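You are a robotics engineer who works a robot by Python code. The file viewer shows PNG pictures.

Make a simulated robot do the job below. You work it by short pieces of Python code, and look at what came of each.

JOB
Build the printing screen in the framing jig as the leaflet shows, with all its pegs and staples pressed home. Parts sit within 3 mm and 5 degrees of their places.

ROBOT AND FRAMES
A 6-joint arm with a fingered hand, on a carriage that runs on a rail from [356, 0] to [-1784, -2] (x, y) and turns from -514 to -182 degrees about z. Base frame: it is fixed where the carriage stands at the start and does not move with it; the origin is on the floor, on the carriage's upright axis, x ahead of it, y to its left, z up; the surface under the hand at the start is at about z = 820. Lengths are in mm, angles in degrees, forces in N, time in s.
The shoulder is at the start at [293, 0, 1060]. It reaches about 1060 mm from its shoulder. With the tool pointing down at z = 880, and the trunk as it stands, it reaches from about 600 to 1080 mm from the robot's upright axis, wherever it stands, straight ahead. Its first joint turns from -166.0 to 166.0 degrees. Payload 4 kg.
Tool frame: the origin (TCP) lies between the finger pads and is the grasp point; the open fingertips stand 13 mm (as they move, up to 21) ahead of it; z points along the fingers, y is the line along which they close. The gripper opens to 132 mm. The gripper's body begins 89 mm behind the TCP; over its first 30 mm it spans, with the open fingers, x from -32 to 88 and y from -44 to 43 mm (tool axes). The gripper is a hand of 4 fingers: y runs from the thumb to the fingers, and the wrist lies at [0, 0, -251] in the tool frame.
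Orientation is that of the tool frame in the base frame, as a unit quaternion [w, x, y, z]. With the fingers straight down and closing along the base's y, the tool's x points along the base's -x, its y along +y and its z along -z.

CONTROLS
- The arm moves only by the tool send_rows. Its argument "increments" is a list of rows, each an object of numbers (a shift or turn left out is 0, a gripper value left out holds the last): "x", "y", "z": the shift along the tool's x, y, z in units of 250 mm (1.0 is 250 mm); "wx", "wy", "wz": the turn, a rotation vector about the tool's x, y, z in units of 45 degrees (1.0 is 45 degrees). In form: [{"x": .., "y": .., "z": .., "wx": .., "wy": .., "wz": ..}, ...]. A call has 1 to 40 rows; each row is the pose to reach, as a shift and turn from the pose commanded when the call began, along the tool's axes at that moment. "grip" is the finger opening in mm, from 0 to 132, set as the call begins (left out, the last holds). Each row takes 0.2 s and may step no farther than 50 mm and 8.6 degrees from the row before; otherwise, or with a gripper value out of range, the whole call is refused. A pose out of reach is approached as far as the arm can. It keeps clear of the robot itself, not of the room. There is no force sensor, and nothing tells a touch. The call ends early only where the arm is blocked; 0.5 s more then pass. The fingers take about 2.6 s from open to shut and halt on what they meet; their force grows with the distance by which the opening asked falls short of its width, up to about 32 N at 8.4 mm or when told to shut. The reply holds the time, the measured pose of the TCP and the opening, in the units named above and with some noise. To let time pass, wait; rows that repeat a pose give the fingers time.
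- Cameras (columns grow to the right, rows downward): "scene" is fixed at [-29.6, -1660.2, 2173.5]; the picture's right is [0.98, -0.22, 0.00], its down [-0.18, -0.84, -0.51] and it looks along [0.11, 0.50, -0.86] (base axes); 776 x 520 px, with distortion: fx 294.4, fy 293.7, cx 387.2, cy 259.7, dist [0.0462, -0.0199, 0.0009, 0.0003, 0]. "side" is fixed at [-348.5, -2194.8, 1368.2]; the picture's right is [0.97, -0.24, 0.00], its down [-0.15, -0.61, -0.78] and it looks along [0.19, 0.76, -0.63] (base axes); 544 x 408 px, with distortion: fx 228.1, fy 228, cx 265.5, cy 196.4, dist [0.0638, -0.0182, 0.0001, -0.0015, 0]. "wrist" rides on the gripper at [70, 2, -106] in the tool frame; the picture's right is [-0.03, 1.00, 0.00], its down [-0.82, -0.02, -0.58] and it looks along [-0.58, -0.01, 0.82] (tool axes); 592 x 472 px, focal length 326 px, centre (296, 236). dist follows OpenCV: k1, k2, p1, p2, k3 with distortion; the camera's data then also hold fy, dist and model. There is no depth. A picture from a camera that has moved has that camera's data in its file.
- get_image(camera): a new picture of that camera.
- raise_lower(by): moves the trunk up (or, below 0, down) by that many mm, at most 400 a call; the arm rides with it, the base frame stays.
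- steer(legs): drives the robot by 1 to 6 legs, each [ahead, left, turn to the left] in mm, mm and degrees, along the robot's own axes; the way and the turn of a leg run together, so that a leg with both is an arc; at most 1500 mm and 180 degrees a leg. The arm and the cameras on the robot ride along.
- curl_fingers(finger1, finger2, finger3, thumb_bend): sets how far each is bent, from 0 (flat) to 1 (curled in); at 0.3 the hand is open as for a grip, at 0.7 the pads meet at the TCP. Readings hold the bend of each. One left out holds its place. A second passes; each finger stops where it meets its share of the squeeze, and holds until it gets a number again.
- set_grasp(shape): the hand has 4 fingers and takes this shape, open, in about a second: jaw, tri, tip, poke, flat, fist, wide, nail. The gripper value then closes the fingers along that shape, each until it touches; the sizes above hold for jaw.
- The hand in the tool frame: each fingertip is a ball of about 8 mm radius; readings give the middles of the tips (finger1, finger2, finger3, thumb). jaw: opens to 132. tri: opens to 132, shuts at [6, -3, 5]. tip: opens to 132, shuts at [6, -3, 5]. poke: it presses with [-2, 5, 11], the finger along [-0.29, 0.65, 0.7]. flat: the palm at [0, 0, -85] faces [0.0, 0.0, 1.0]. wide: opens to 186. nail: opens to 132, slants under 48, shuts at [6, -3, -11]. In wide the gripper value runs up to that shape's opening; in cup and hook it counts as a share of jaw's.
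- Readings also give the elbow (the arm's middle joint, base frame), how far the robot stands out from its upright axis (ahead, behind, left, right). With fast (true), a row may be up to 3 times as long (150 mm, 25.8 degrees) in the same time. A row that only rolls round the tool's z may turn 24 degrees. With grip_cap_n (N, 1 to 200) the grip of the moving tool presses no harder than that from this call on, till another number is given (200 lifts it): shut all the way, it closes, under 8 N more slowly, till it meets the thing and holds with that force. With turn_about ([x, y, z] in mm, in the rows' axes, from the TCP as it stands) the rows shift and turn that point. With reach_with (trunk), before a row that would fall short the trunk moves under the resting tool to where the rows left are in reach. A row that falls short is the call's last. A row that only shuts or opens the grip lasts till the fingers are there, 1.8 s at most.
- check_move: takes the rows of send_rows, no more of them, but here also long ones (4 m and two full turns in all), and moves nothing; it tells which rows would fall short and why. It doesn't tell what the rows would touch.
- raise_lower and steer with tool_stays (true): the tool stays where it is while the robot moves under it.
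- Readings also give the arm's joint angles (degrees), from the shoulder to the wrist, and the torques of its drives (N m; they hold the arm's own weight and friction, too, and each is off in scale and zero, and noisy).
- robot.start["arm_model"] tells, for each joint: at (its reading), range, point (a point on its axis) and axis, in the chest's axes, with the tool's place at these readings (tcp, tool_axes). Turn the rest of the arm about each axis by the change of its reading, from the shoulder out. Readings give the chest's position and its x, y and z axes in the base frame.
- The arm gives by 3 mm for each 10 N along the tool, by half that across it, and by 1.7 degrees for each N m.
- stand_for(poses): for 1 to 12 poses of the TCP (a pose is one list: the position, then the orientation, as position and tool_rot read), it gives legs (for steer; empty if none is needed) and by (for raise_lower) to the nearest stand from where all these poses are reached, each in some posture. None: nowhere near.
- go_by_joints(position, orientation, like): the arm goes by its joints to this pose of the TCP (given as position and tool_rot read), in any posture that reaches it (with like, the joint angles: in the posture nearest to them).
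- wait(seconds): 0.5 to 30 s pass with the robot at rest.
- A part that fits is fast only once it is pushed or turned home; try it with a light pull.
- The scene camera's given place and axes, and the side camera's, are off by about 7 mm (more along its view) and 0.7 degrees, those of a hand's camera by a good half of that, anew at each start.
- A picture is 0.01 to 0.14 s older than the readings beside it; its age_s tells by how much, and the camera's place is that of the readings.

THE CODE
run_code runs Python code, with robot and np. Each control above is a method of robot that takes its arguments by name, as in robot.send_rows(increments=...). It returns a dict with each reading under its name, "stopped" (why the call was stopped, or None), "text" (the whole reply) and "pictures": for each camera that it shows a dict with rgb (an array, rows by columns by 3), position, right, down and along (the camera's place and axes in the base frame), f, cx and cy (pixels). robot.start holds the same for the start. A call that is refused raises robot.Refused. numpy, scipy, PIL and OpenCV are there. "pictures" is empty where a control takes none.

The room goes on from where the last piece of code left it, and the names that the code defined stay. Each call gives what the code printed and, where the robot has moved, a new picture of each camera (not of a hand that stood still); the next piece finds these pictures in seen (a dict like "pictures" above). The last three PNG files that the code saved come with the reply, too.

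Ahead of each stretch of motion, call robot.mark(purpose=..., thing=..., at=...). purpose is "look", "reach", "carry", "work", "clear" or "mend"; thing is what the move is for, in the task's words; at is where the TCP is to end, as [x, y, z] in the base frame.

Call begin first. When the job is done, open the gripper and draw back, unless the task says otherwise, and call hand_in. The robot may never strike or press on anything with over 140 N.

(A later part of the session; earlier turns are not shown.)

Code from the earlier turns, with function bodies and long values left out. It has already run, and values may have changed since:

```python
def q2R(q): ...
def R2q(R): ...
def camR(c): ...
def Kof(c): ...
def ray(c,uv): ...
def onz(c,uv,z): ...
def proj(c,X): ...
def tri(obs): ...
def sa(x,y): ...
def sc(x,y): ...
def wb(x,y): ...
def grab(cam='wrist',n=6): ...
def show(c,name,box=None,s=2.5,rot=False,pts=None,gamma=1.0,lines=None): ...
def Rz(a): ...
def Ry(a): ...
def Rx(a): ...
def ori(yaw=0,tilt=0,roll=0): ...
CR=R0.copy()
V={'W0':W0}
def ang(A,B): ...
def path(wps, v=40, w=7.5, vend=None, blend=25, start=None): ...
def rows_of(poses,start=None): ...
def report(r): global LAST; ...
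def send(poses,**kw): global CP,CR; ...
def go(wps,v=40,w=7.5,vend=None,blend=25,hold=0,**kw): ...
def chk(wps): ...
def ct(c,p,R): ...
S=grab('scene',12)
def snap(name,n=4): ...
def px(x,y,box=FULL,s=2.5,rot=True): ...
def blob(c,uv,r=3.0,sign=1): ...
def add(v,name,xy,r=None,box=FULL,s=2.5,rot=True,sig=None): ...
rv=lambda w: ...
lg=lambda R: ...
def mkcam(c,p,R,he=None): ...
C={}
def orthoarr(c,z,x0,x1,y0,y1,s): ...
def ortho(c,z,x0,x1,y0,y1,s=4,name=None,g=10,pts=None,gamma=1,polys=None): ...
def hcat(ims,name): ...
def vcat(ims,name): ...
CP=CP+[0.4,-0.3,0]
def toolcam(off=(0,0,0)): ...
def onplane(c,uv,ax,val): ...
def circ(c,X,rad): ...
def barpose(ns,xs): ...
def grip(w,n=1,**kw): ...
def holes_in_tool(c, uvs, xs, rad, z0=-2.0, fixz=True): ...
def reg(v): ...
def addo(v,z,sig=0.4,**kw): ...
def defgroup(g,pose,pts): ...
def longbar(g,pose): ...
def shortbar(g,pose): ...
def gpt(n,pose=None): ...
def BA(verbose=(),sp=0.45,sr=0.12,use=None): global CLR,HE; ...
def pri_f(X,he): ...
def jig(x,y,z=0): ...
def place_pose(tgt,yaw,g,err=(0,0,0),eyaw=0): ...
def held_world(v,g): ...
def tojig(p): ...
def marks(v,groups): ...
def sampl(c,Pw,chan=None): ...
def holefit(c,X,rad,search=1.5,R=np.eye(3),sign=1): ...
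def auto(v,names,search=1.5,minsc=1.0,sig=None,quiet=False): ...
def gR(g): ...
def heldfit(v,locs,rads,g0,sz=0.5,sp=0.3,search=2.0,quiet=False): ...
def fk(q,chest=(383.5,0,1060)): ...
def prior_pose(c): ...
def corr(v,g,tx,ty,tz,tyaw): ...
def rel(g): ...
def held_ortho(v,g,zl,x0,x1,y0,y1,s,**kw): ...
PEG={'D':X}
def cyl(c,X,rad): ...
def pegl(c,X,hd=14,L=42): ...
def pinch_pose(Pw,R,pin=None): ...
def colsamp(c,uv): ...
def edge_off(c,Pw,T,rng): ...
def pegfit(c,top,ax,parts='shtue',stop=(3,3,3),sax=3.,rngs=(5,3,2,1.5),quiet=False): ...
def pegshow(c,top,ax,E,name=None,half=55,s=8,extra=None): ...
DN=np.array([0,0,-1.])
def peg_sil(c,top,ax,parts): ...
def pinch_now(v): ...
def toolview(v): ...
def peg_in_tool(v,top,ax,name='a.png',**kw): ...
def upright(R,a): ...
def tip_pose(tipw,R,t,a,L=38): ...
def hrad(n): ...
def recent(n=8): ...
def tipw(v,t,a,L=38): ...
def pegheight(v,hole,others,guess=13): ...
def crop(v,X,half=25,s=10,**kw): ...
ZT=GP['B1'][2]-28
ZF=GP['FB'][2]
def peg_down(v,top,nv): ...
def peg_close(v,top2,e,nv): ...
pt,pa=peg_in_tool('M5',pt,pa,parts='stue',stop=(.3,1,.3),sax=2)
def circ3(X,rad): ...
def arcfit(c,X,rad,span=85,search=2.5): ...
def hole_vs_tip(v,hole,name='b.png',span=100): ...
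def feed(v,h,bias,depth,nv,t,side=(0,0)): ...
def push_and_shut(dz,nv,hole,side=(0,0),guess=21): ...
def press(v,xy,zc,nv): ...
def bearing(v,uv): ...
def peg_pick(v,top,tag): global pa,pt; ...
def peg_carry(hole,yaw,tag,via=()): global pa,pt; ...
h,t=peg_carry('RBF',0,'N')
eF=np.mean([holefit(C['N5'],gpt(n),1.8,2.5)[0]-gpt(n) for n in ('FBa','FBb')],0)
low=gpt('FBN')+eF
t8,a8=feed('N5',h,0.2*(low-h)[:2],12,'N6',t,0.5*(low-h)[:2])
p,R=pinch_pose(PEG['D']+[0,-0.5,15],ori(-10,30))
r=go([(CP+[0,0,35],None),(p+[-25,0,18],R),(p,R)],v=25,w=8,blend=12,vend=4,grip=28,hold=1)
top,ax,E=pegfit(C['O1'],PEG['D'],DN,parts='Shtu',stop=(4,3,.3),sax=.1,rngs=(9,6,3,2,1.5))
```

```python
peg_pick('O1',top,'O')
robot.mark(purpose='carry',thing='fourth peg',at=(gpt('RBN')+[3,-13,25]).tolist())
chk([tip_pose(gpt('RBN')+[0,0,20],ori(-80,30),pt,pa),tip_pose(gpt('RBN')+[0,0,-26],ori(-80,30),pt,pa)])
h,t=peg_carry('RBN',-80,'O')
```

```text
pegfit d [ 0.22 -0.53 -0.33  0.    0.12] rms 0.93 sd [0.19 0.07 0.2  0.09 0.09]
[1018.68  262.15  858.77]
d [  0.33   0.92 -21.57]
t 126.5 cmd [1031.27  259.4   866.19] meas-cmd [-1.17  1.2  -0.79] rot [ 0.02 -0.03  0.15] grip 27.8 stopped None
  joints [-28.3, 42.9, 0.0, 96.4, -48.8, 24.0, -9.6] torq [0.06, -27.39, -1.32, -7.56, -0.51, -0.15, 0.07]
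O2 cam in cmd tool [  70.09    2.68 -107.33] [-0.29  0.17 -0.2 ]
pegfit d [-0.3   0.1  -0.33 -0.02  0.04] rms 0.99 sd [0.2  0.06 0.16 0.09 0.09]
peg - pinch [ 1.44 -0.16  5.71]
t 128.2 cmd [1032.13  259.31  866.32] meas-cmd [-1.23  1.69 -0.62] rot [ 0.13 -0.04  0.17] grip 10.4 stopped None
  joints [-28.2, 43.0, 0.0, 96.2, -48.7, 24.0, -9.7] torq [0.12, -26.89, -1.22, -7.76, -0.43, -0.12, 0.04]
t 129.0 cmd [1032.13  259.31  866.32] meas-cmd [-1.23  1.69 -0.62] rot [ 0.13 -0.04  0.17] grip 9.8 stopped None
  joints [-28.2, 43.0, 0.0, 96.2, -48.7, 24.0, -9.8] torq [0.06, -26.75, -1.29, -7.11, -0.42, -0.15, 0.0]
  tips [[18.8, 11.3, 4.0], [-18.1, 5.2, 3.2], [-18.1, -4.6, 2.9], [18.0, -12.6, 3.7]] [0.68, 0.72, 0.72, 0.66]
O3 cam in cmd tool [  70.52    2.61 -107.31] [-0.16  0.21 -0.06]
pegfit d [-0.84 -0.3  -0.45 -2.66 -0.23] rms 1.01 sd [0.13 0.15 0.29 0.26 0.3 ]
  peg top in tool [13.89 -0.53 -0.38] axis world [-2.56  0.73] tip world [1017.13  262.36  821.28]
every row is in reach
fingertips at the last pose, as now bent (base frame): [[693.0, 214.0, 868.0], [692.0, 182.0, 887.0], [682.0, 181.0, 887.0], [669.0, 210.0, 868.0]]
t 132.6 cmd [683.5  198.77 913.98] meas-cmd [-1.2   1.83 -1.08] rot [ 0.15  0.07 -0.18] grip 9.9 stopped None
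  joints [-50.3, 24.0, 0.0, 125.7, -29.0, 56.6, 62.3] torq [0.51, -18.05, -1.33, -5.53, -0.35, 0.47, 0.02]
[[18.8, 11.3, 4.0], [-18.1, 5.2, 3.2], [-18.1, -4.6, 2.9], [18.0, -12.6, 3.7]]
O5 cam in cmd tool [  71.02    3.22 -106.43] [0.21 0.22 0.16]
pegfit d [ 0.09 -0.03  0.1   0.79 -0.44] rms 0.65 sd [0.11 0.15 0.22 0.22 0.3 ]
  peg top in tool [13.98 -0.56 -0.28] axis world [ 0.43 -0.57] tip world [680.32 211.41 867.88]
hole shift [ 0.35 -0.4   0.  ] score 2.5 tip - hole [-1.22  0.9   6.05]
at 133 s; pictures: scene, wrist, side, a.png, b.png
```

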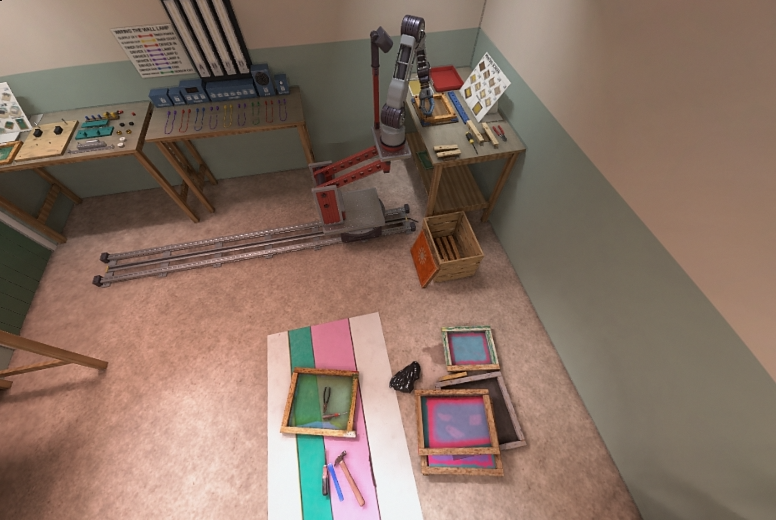

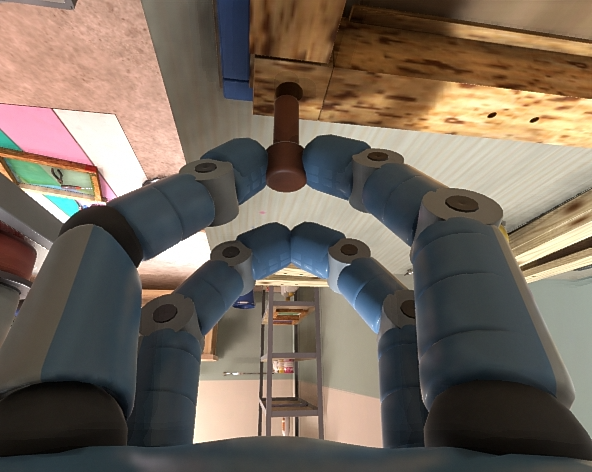

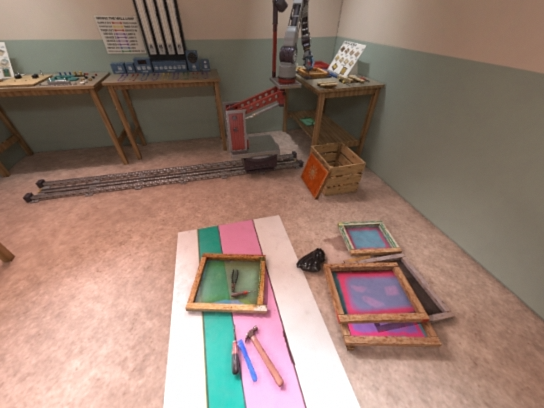

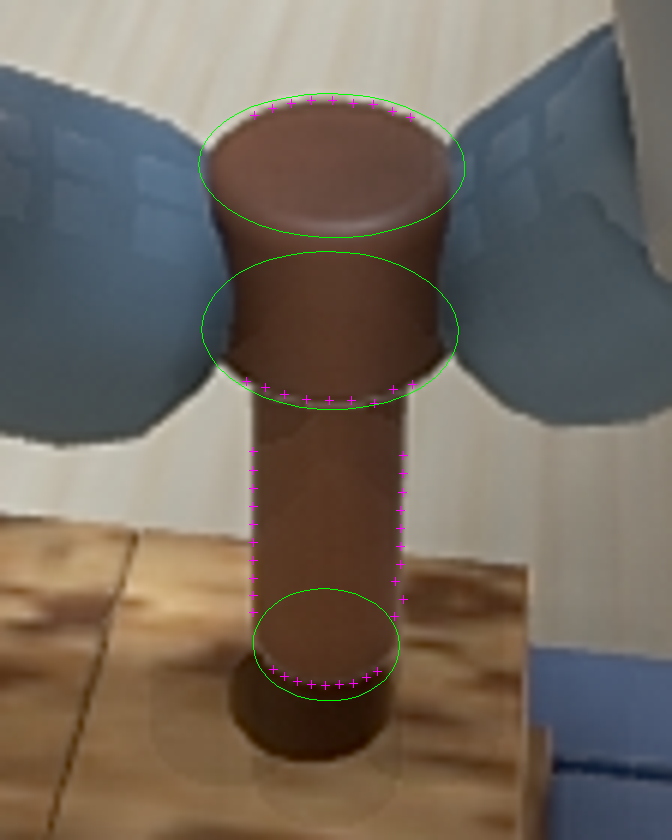

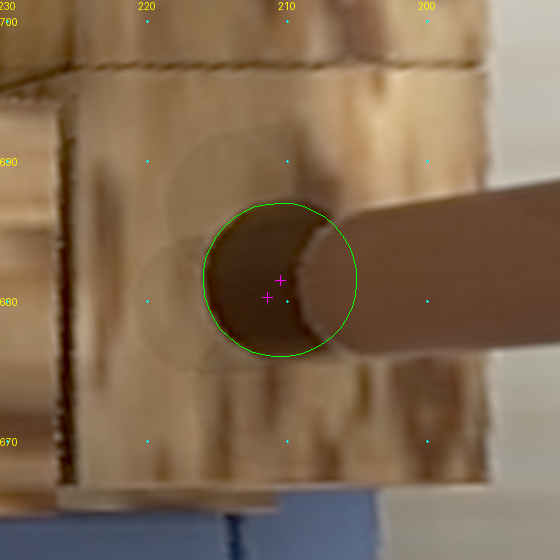

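```python
robot.mark(purpose='work',thing='fourth peg',at=(CP+[0,0,-28]).tolist())
t8,a8=feed('O5',h,np.array([-0.3,0.1]),12,'O6',t,np.array([-1.0,0.3]))
if tipw('O6',t8,a8)[2]-h[2]<-7 and abs(t8[2]-pt[2])<1.5:
    r=go([(CP+[-0.5,0,-9],None)],v=3,vend=2)
    snap('O7',3);reg('O7')
    t8,a8=peg_in_tool('O7',pt,pa,parts='tu',stop=(.5,1,.5),sax=1)
    print('tip - hole',tipw('O7',t8,a8)-h)
```

```text
t 134.0 cmd [683.75 197.82 895.8 ] meas-cmd [0.35 0.78 1.1 ] rot [ 0.23  0.14 -0.4 ] grip 9.9 stopped None
  joints [-49.8, 25.8, 0.0, 126.4, -29.5, 53.8, 63.0] torq [0.18, -17.91, -1.09, -4.56, -0.33, 0.35, 0.03]
O6 cam in cmd tool [  70.97    3.18 -107.82] [0.26 0.23 0.23]
pegfit d [ 0.22 -0.01 -0.35  0.92 -0.09] rms 0.78 sd [0.16 0.18 0.38 0.85 0.92]
  peg top in tool [14.2  -0.56 -0.62] axis world [ 0.21 -0.85] tip world [680.66 210.36 851.27]
tip - hole [ -0.88  -0.15 -10.56]
t 135.0 cmd [683.25 197.82 886.8 ] meas-cmd [0.75 1.48 3.1 ] rot [ 0.23  0.14 -0.4 ] grip 10.1 stopped None
  joints [-49.8, 26.7, 0.0, 126.5, -29.8, 52.9, 63.6] torq [0.2, -16.36, -1.29, -4.06, 0.14, -0.41, -0.05]
O7 cam in cmd tool [  69.87    2.55 -109.6 ] [0.2 0.3 0.3]
pegfit d [-0.36  0.01 -0.62  1.32 -0.26] rms 1.02 sd [0.19 0.2  0.4  0.89 0.93]
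  peg top in tool [13.62 -0.54 -0.9 ] axis world [ 0.45 -1.17] tip world [680.44 210.12 844.74]
tip - hole [ -1.09  -0.39 -17.09]
at 135 s; pictures: scene, wrist, side, a.png
```

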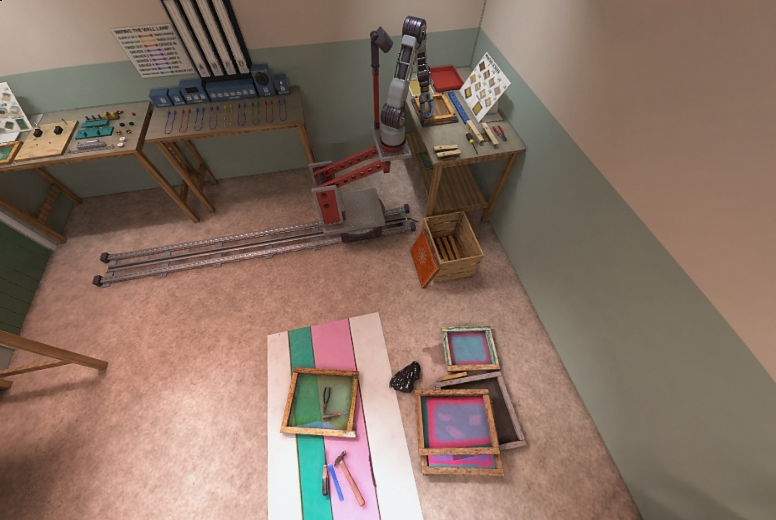

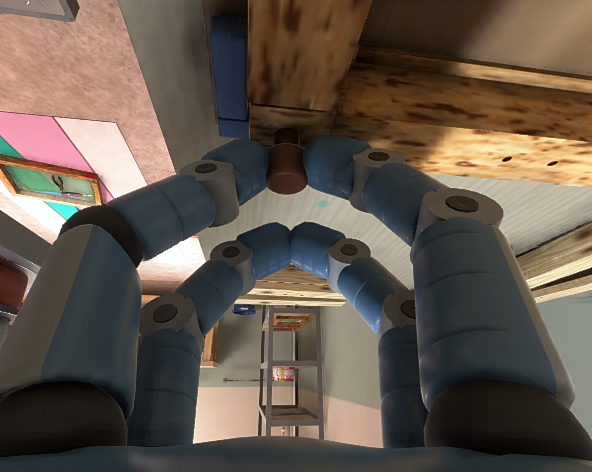

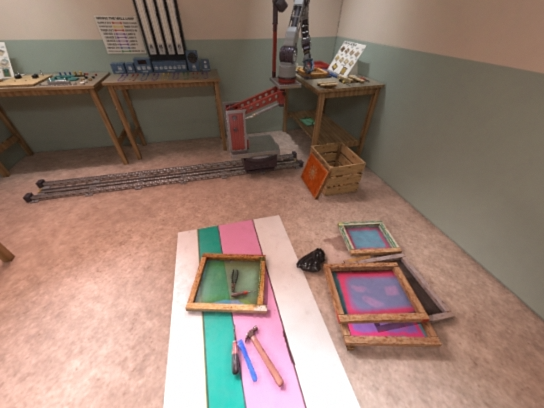

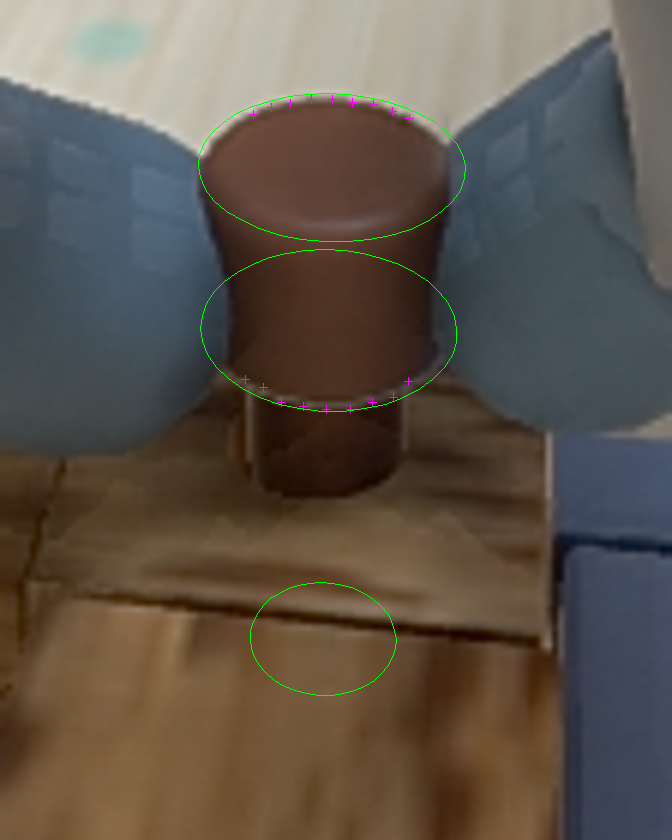

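```python
u=2.0
r=send([(CP+[0,0,u],CR),(CP+[0,0,u+1.5],CR),(CP+[0,0,u+6],CR),(CP+[0,0,u+14],CR),(CP+[0,0,u+20.5],CR)],grip=24,grip_cap_n=200)
r=grip(0,2)
snap('O8',3);reg('O8')
tp_,ax,E=pegfit(C['O8'],h+[-1,0,21],DN,parts='hu',stop=(1.5,.5,3),sax=.5,rngs=(8,5,3,2));print('head top',tp_-h,'pinch',pinch_now('O8')-h)
press('O8',h[:2]+[-0.8,0],ZF+7,'O9')
E=pegheight('O9','RBN',['RBa','RBb'],13)
show(V['O9'],'a.png',(200,40,380,220),s=5,rot=True,pts=E,gamma=.7)
```

```text
t 136.5 cmd [683.25 197.82 909.3 ] meas-cmd [ 1.45 -0.42 -0.4 ] rot [ 0.21  0.17 -0.31] grip 24.7 stopped None
  joints [-49.7, 24.3, 0.0, 126.1, -28.9, 55.3, 61.9] torq [0.04, -17.69, -1.36, -5.78, -0.37, 0.61, 0.04]
t 137.9 cmd [683.25 197.82 909.3 ] meas-cmd [ 1.35 -0.52 -0.5 ] rot [ 0.21  0.17 -0.31] grip 0.1 stopped None
  joints [-49.7, 24.4, 0.0, 126.1, -28.9, 55.3, 61.9] torq [0.06, -17.64, -1.31, -5.63, -0.41, 0.52, 0.01]
  tips [[17.7, 3.5, 5.0], [-17.8, 5.2, 5.5], [-18.2, -4.5, 4.8], [17.6, -4.5, 3.7]] [0.72, 0.71, 0.72, 0.71]
O8 cam in cmd tool [  70.97    2.96 -107.69] [0.21 0.13 0.29]
pegfit d [-0.44 -0.48 -0.73  0.02  0.18] rms 0.81 sd [0.08 0.41 0.42 0.5  0.47]
head top [-1.44 -0.48 20.27] pinch [-0.76  0.3  33.23]
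press d [ -0.04  -0.3  -26.92]
t 139.6 cmd [683.21 197.52 882.38] meas-cmd [ 0.59 -1.32 13.72] rot [ 0.68 -0.23 -0.36] grip 0.1 stopped None
  joints [-49.7, 25.7, 0.0, 126.6, -29.6, 53.3, 63.2] torq [-2.63, -4.42, -1.3, -0.15, 2.58, -4.87, -0.08]
[[17.8, 3.7, 3.8], [-17.8, 5.2, 5.5], [-18.2, -4.5, 4.8], [18.5, -4.0, 3.7]]
O9 cam in cmd tool [  62.94    2.47 -119.56] [-0.06  0.61  0.52]
pinch over wood 20.66253937530655
O9 shift [-0.25 -0.9   0.  ] head top over wood [-0.64 -0.09 10.27]
at 140 s; pictures: scene, wrist, side, a.png
```

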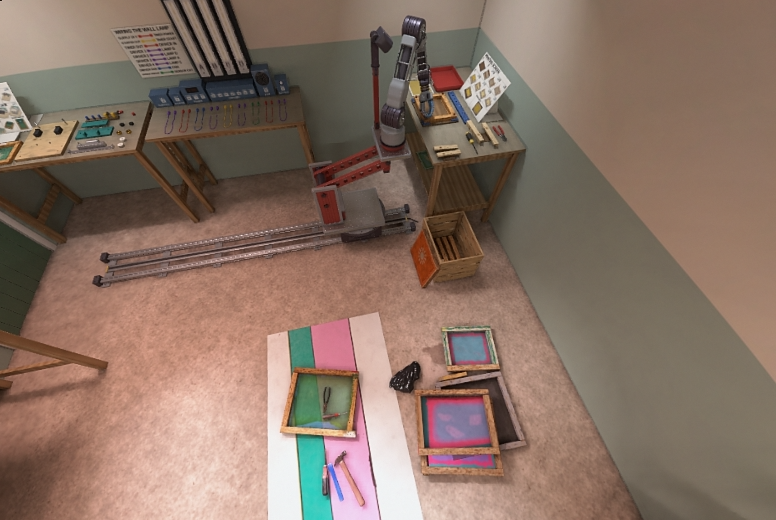

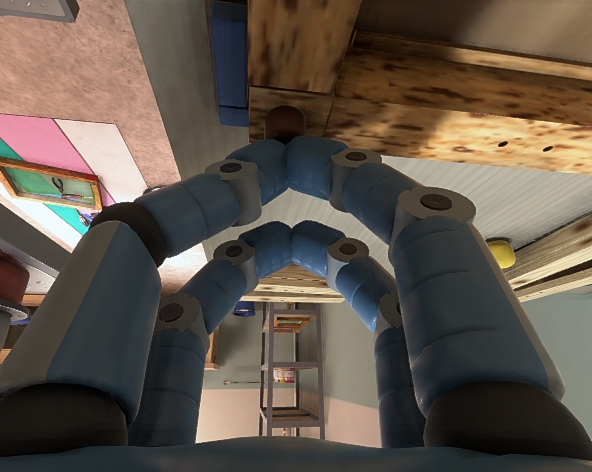

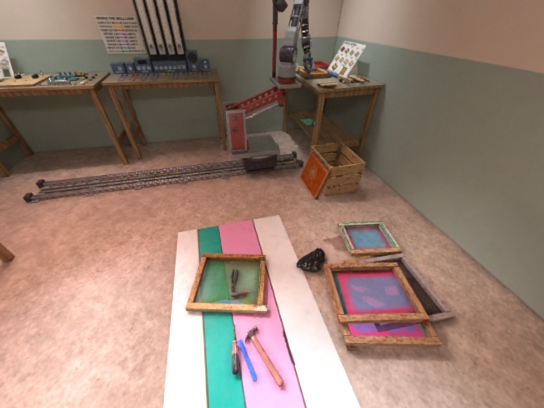

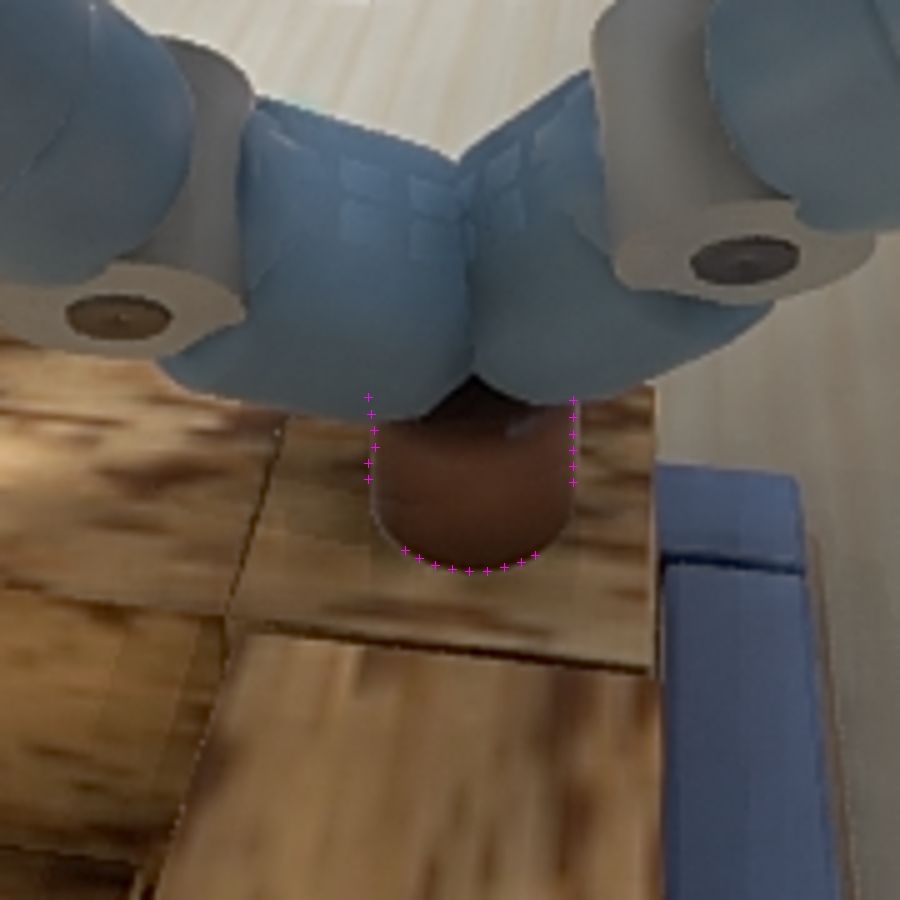

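```python
for v in ['K4','K5']: reg(v)
for v in ['J1','J2','J3']: pass
hcat([show(V['K1'],'/tmp/x.jpg',(270,20,345,85),s=8,rot=True),show(V['K2'],'/tmp/x.jpg',(262,15,345,80),s=8,rot=True)],'a.png')
show(V['K5'],'b.png',(240,0,400,70),s=8,rot=True)
hcat([show(V['K2'],'/tmp/x.jpg',(90,10,170,90),s=8,rot=True),show(V['J1'],'/tmp/x.jpg',(90,25,170,105),s=8,rot=True)],'c.png')
```

```text
at 140 s; pictures: a.png, b.png, c.png
```

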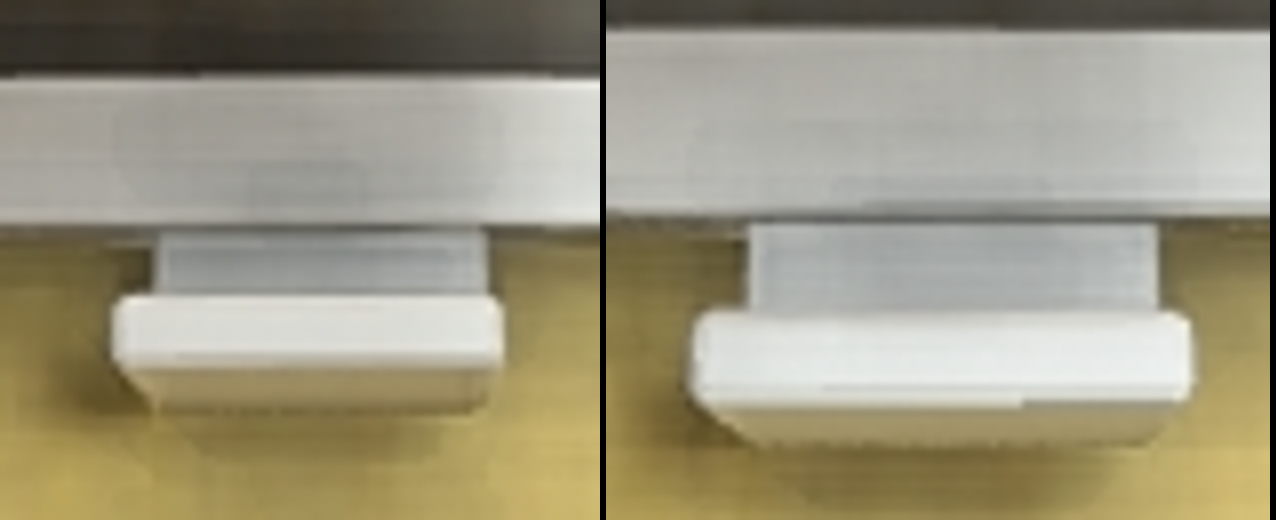

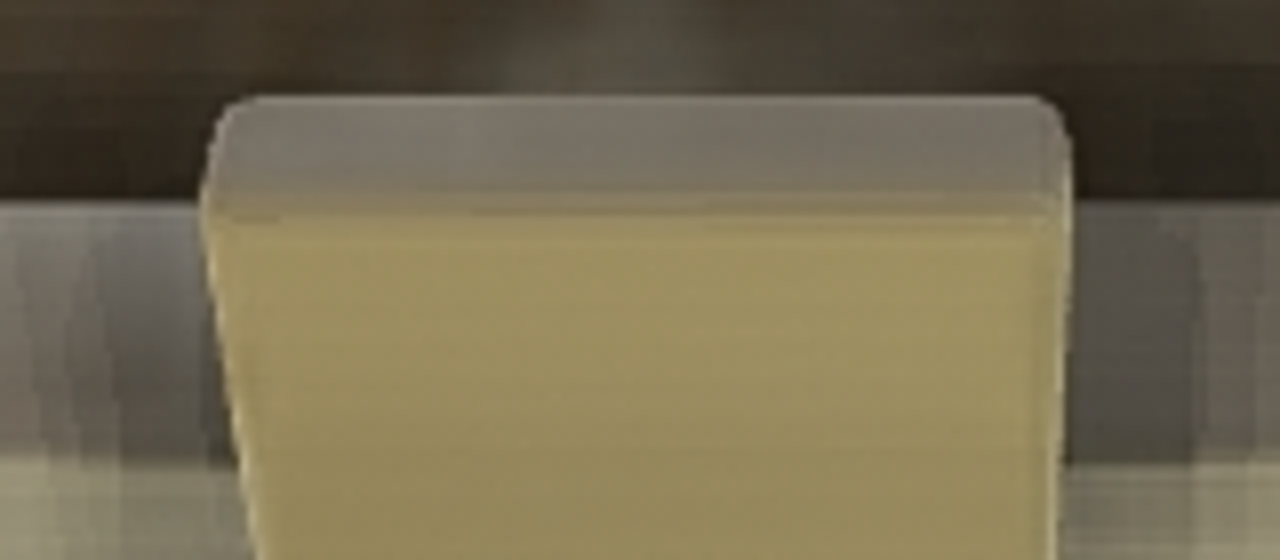

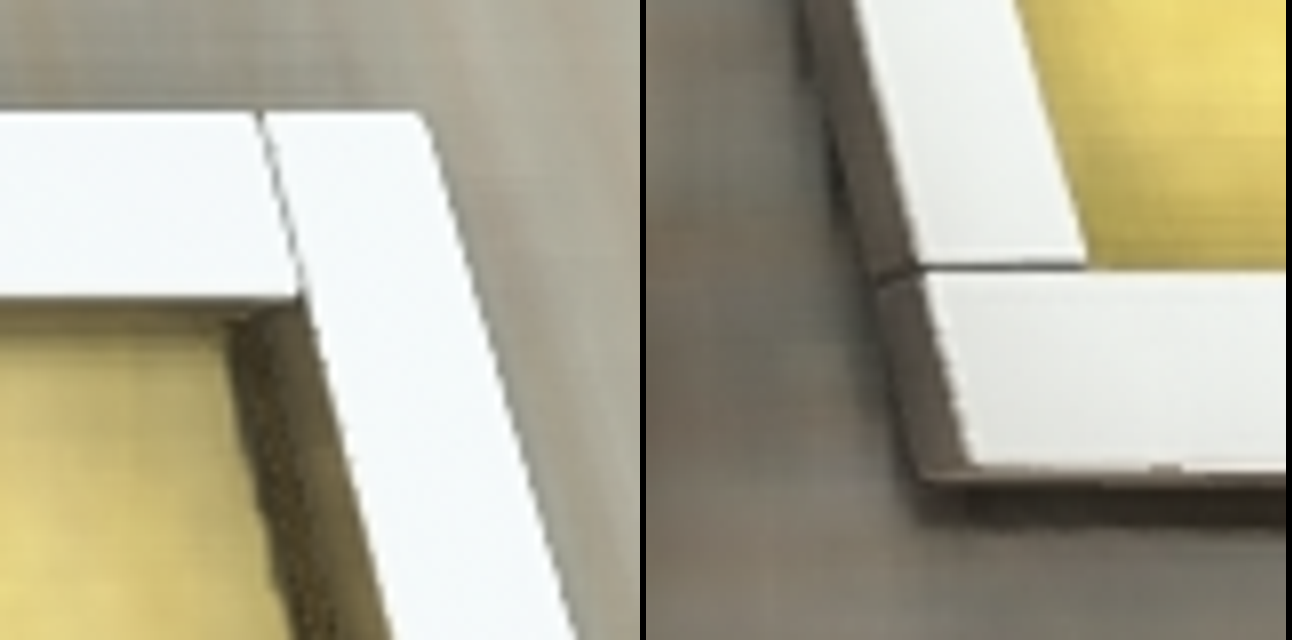

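```python
b1=(270,20,345,85);b2=(262,15,345,80);b5=(240,0,400,70)
for n,a,b,c in [('+x end',(113,330),(694-606,360),(203,155)),('-x end',(503,330),(1194-606,358),(1074,155)),('outer edge',(308,296),(944-606,314),(638,92)),('inner edge',(308,367),(944-606,406),(638,218))]:
    print(n,tri([(C['K1'],px(*a,b1,8)),(C['K2'],px(*b,b2,8)),(C['K5'],px(*c,b5,8))]))
print('rim inner corner +x',tri([(C['K1'],px(378,1037)),(C['K2'],px(306,1046)),(C['J1'],px(1085-646,267,(90,25,170,105),8))]))
print('rim seam outer +x',tri([(C['K1'],px(384,993)),(C['K2'],px(317,991)),(C['J1'],px(922-646,268,(90,25,170,105),8))]))
print('rim inner corner -x',tri([(C['K1'],px(1059,1037)),(C['K2'],px(303,296,(90,10,170,90),8))]))
print('foot',onz(C['J1'],px(880-646,287,(90,25,170,105),8),ZT))
ortho(C['K2'],828.5,660,865,545,590,7,'a.png')
print(onz(S,sa(178,414),828),onz(S,sa(228,533),828),onz(S,sa(385,517),828),onz(S,sa(262,393),855),onz(S,sa(301,490),855))
```

```text
+x end (array([772.8 , 572.54, 860.02]), [array([-0.23,  0.19]), array([ 0.6 , -0.33]), array([-0.53,  0.07])])
-x end (array([749.11, 572.97, 859.77]), [array([-0.24,  0.28]), array([-0.06, -0.39]), array([0.63, 0.01])])
outer edge (array([760.99, 570.95, 860.02]), [array([-0.17,  0.27]), array([ 0.37, -0.37]), array([-0.26,  0.01])])
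inner edge (array([760.95, 574.65, 859.98]), [array([-0.28,  0.35]), array([ 0.17, -0.43]), array([ 0.32, -0.05])])
rim inner corner +x (array([839.59, 561.67, 829.28]), [array([-0.08,  0.26]), array([ 0.19, -0.39]), array([0.09, 0.06])])
rim seam outer +x (array([839.86, 552.3 , 829.81]), [array([-0.64,  0.61]), array([ 0.05, -0.21]), array([-0.77, -0.64])])
rim inner corner -x (array([683.35, 565.53, 833.53]), [array([-0.  , -0.03]), array([0.  , 0.03])])
foot [839.4  552.78 821.87]
[655.6  776.79 828.  ] [652.33 534.59 828.  ] [831.56 524.99 828.  ] [747.18 748.56 855.  ] [738.41 551.28 855.  ]
at 140 s; pictures: a.png
```

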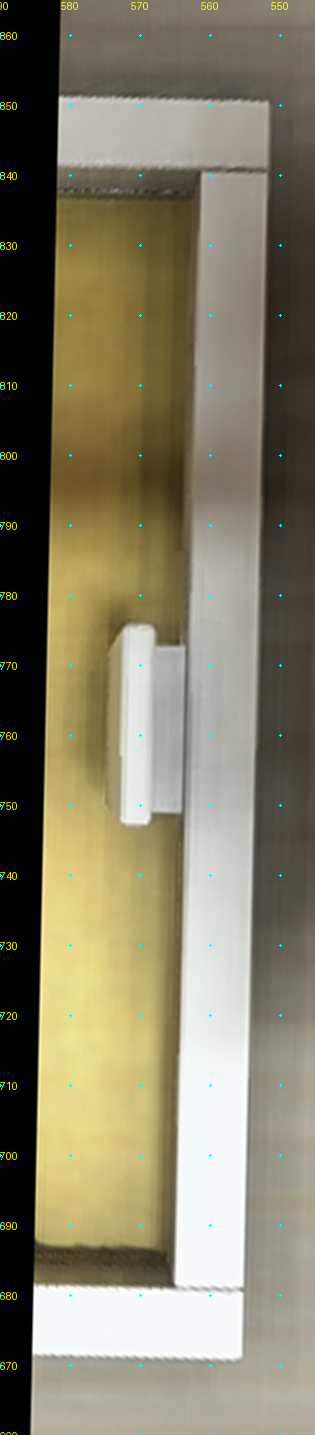

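```python
TAB=np.array([761.0,572.8,860.0]);MY=-1.25
robot.mark(purpose='reach',thing='mesh, by its tab',at=pinch_pose(TAB-[0,0,9],ori(MY))[0].tolist())
p,R=pinch_pose(TAB+[-0.5,-0.8,14],ori(MY))
r=go([(CP+[0,0,45],None),(p+[0,-10,35],R),(p,R)],v=35,w=8,blend=15,vend=4,grip=20,hold=1);print(r['fingertips'])
snap('P1');reg('P1')
def meshlines(c,tab,Rm):
    T=lambda L: proj(c,np.array(tab)+np.array(L,float)@Rm.T)
    def seg(a,b,n=12): return [np.array(a)+(np.array(b)-np.array(a))*k/n for k in range(n+1)]
    L=[T([(-12,-2,0),(12,-2,0),(12,2,0),(-12,2,0),(-12,-2,0)])]
    for a,b in [((-60,-19,-30),(89,-19,-30)),((-60,-9,-30),(79,-9,-30)),((89,-19,-30),(89,219,-30)),((79,-9,-30),(79,209,-30))]:
        L.append(T(seg(a,b)))
    return L
show(V['P1'],'a.png',rot=True,lines=meshlines(C['P1'],TAB,Rz(MY)))
```

```text
t 143.4 cmd [778.5  571.61 878.5 ] meas-cmd [ 0.6   1.39 -0.4 ] rot [0.12 0.11 0.1 ] grip 20.5 stopped None
  joints [-55.4, 51.1, 0.0, 70.9, 0.2, 58.0, -33.5] torq [0.09, -30.47, -1.12, -8.42, -0.16, -0.08, 0.0]
[[18.2, 17.9, 4.8], [-17.7, 17.6, 5.3], [-18.4, -17.8, 6.1], [18.8, -17.8, 5.0]]
P1 cam in cmd tool [  68.67    2.6  -106.4 ] [-0.13  0.21 -0.05]
at 143 s; pictures: scene, wrist, side, a.png
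```

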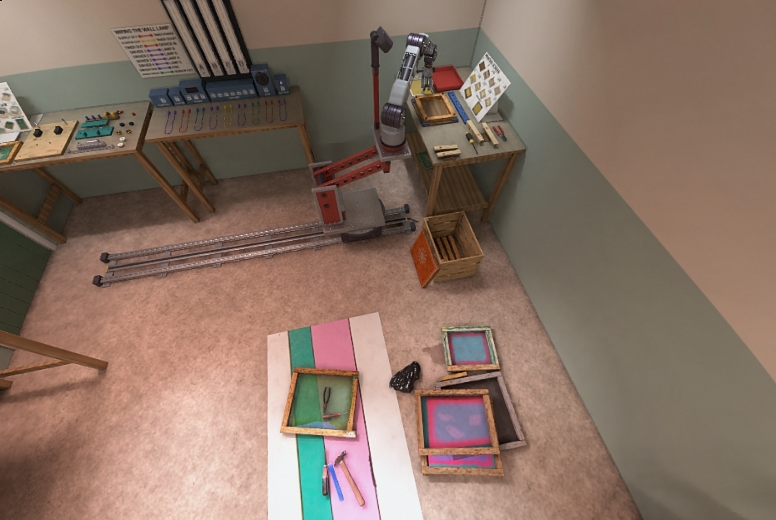

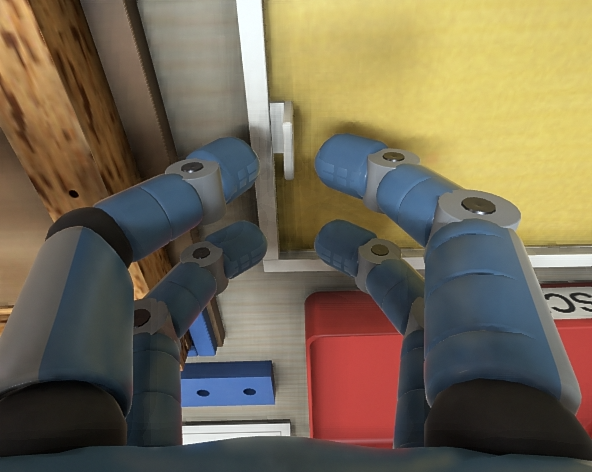

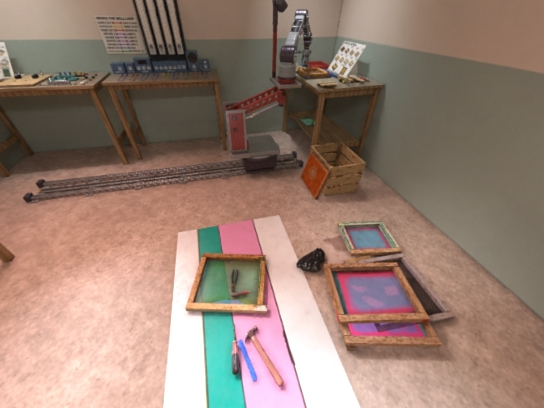

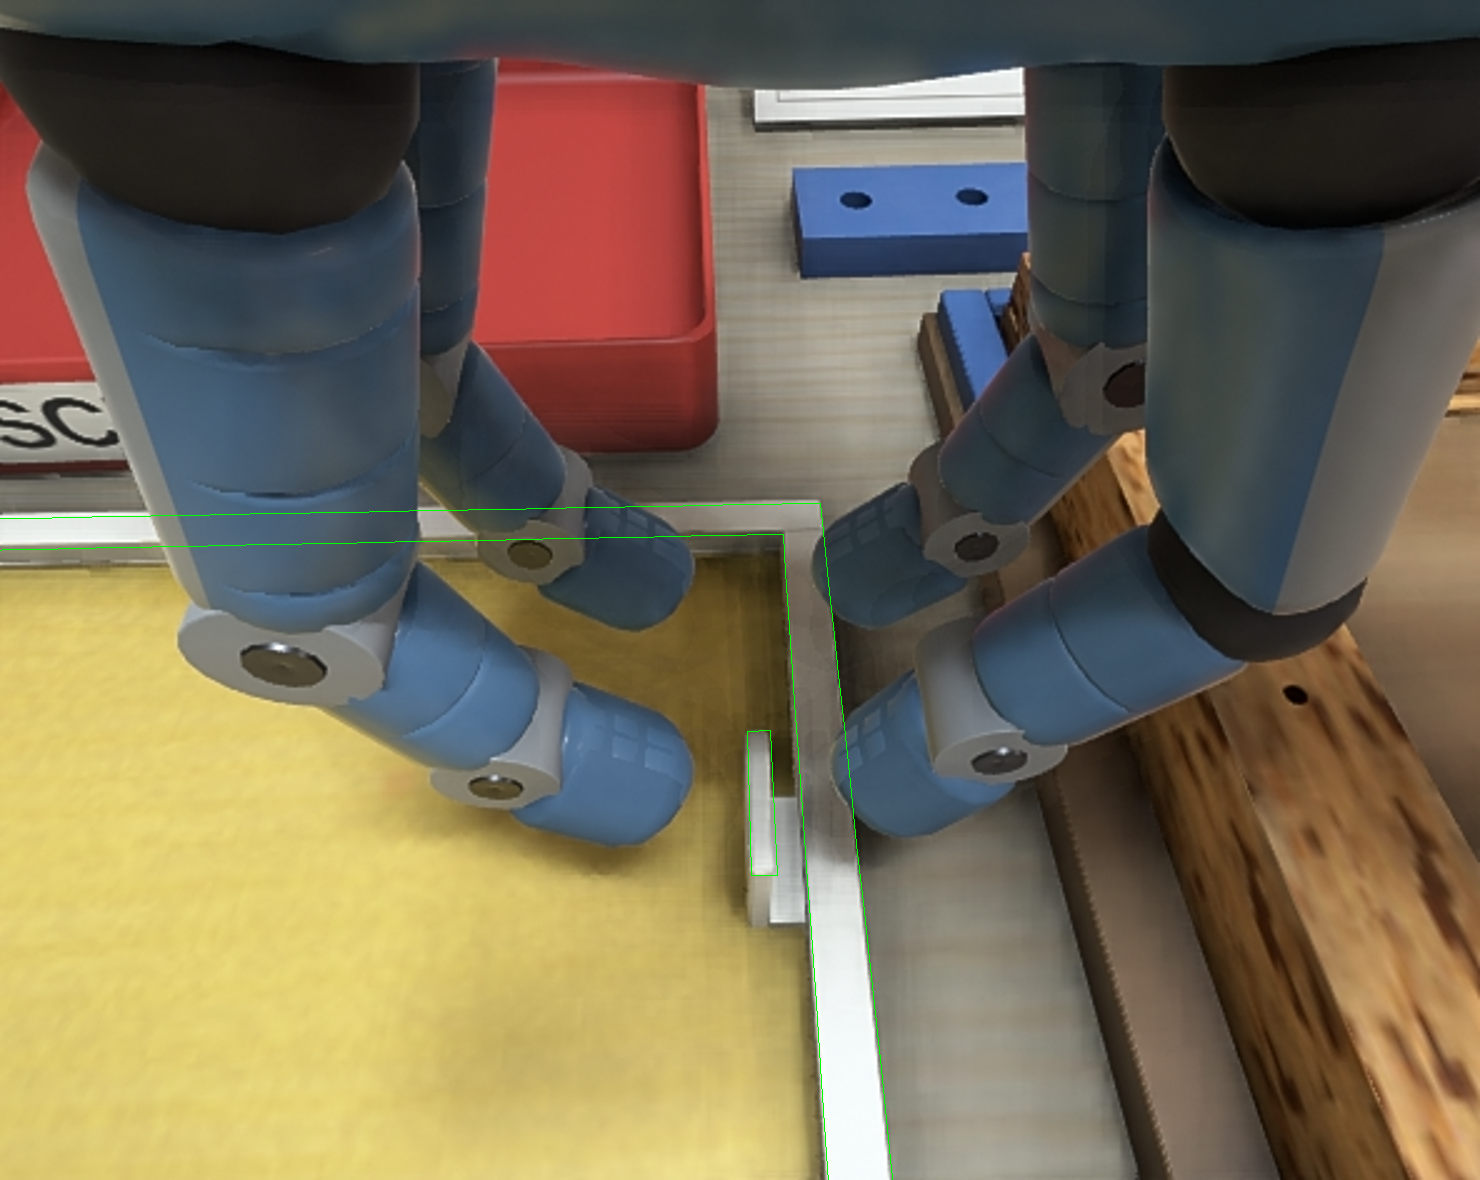

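```python
d=TAB+[0.2,0.2,-9.5]-pinch_now('P1');print(d)
r=go([(CP+d,None)],v=10,vend=2)
r=grip(0,3,grip_cap_n=200)
snap('P2',3);reg('P2')
robot.mark(purpose='carry',thing='mesh',at=[804,246,871])
r=go([(CP+[0,0,25],None)],v=8,vend=4,hold=1);print(r['fingertips'])
snap('P3',3);reg('P3')
tab_t=C['P2']['tR'].T@(TAB-C['P2']['tp']);Rm_t=C['P2']['tR'].T@Rz(MY);print(tab_t)
show(V['P2'],'a.png',rot=True,lines=meshlines(toolcam(),tab_t,Rm_t))
show(V['P3'],'b.png',rot=True,lines=meshlines(toolcam(),tab_t,Rm_t))
```

```text
[  0.18  -0.02 -23.23]
t 144.5 cmd [778.68 571.59 855.27] meas-cmd [ 1.02  0.61 -0.17] rot [0.12 0.11 0.1 ] grip 20.5 stopped None
  joints [-55.3, 52.8, 0.0, 71.3, 0.2, 55.9, -33.6] torq [0.25, -30.47, -1.11, -7.92, -0.12, -0.06, -0.03]
t 146.5 cmd [778.68 571.59 855.27] meas-cmd [1.02 0.61 0.13] rot [0.12 0.11 0.1 ] grip 0.3 stopped None
  joints [-55.3, 52.8, 0.0, 71.4, 0.2, 55.9, -33.6] torq [-0.23, -30.65, -1.35, -8.61, -0.17, -0.03, -0.01]
  tips [[17.8, 6.3, 5.3], [-18.0, 5.9, 3.6], [-18.1, -2.6, 4.2], [19.7, -6.8, 4.1]] [0.71, 0.71, 0.72, 0.69]
P2 cam in cmd tool [  69.26    3.1  -106.43] [-0.03  0.24 -0.04]
t 148.0 cmd [778.68 571.59 880.27] meas-cmd [-0.28  0.51  2.53] rot [0.   0.23 0.1 ] grip 0.9 stopped None
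  joints [-55.4, 50.9, 0.0, 70.8, 0.2, 58.4, -33.4] torq [0.11, -30.6, -1.2, -9.15, -0.13, 0.02, 0.0]
[[17.8, 6.3, 5.3], [-18.0, 5.9, 3.6], [-18.1, -2.6, 4.2], [19.3, -5.5, 3.3]]
P3 cam in cmd tool [  69.49    4.1  -107.63] [-0.04  0.17 -0.01]
[18.4   0.24 -4.73]
at 148 s; pictures: scene, wrist, side, a.png, b.png
```

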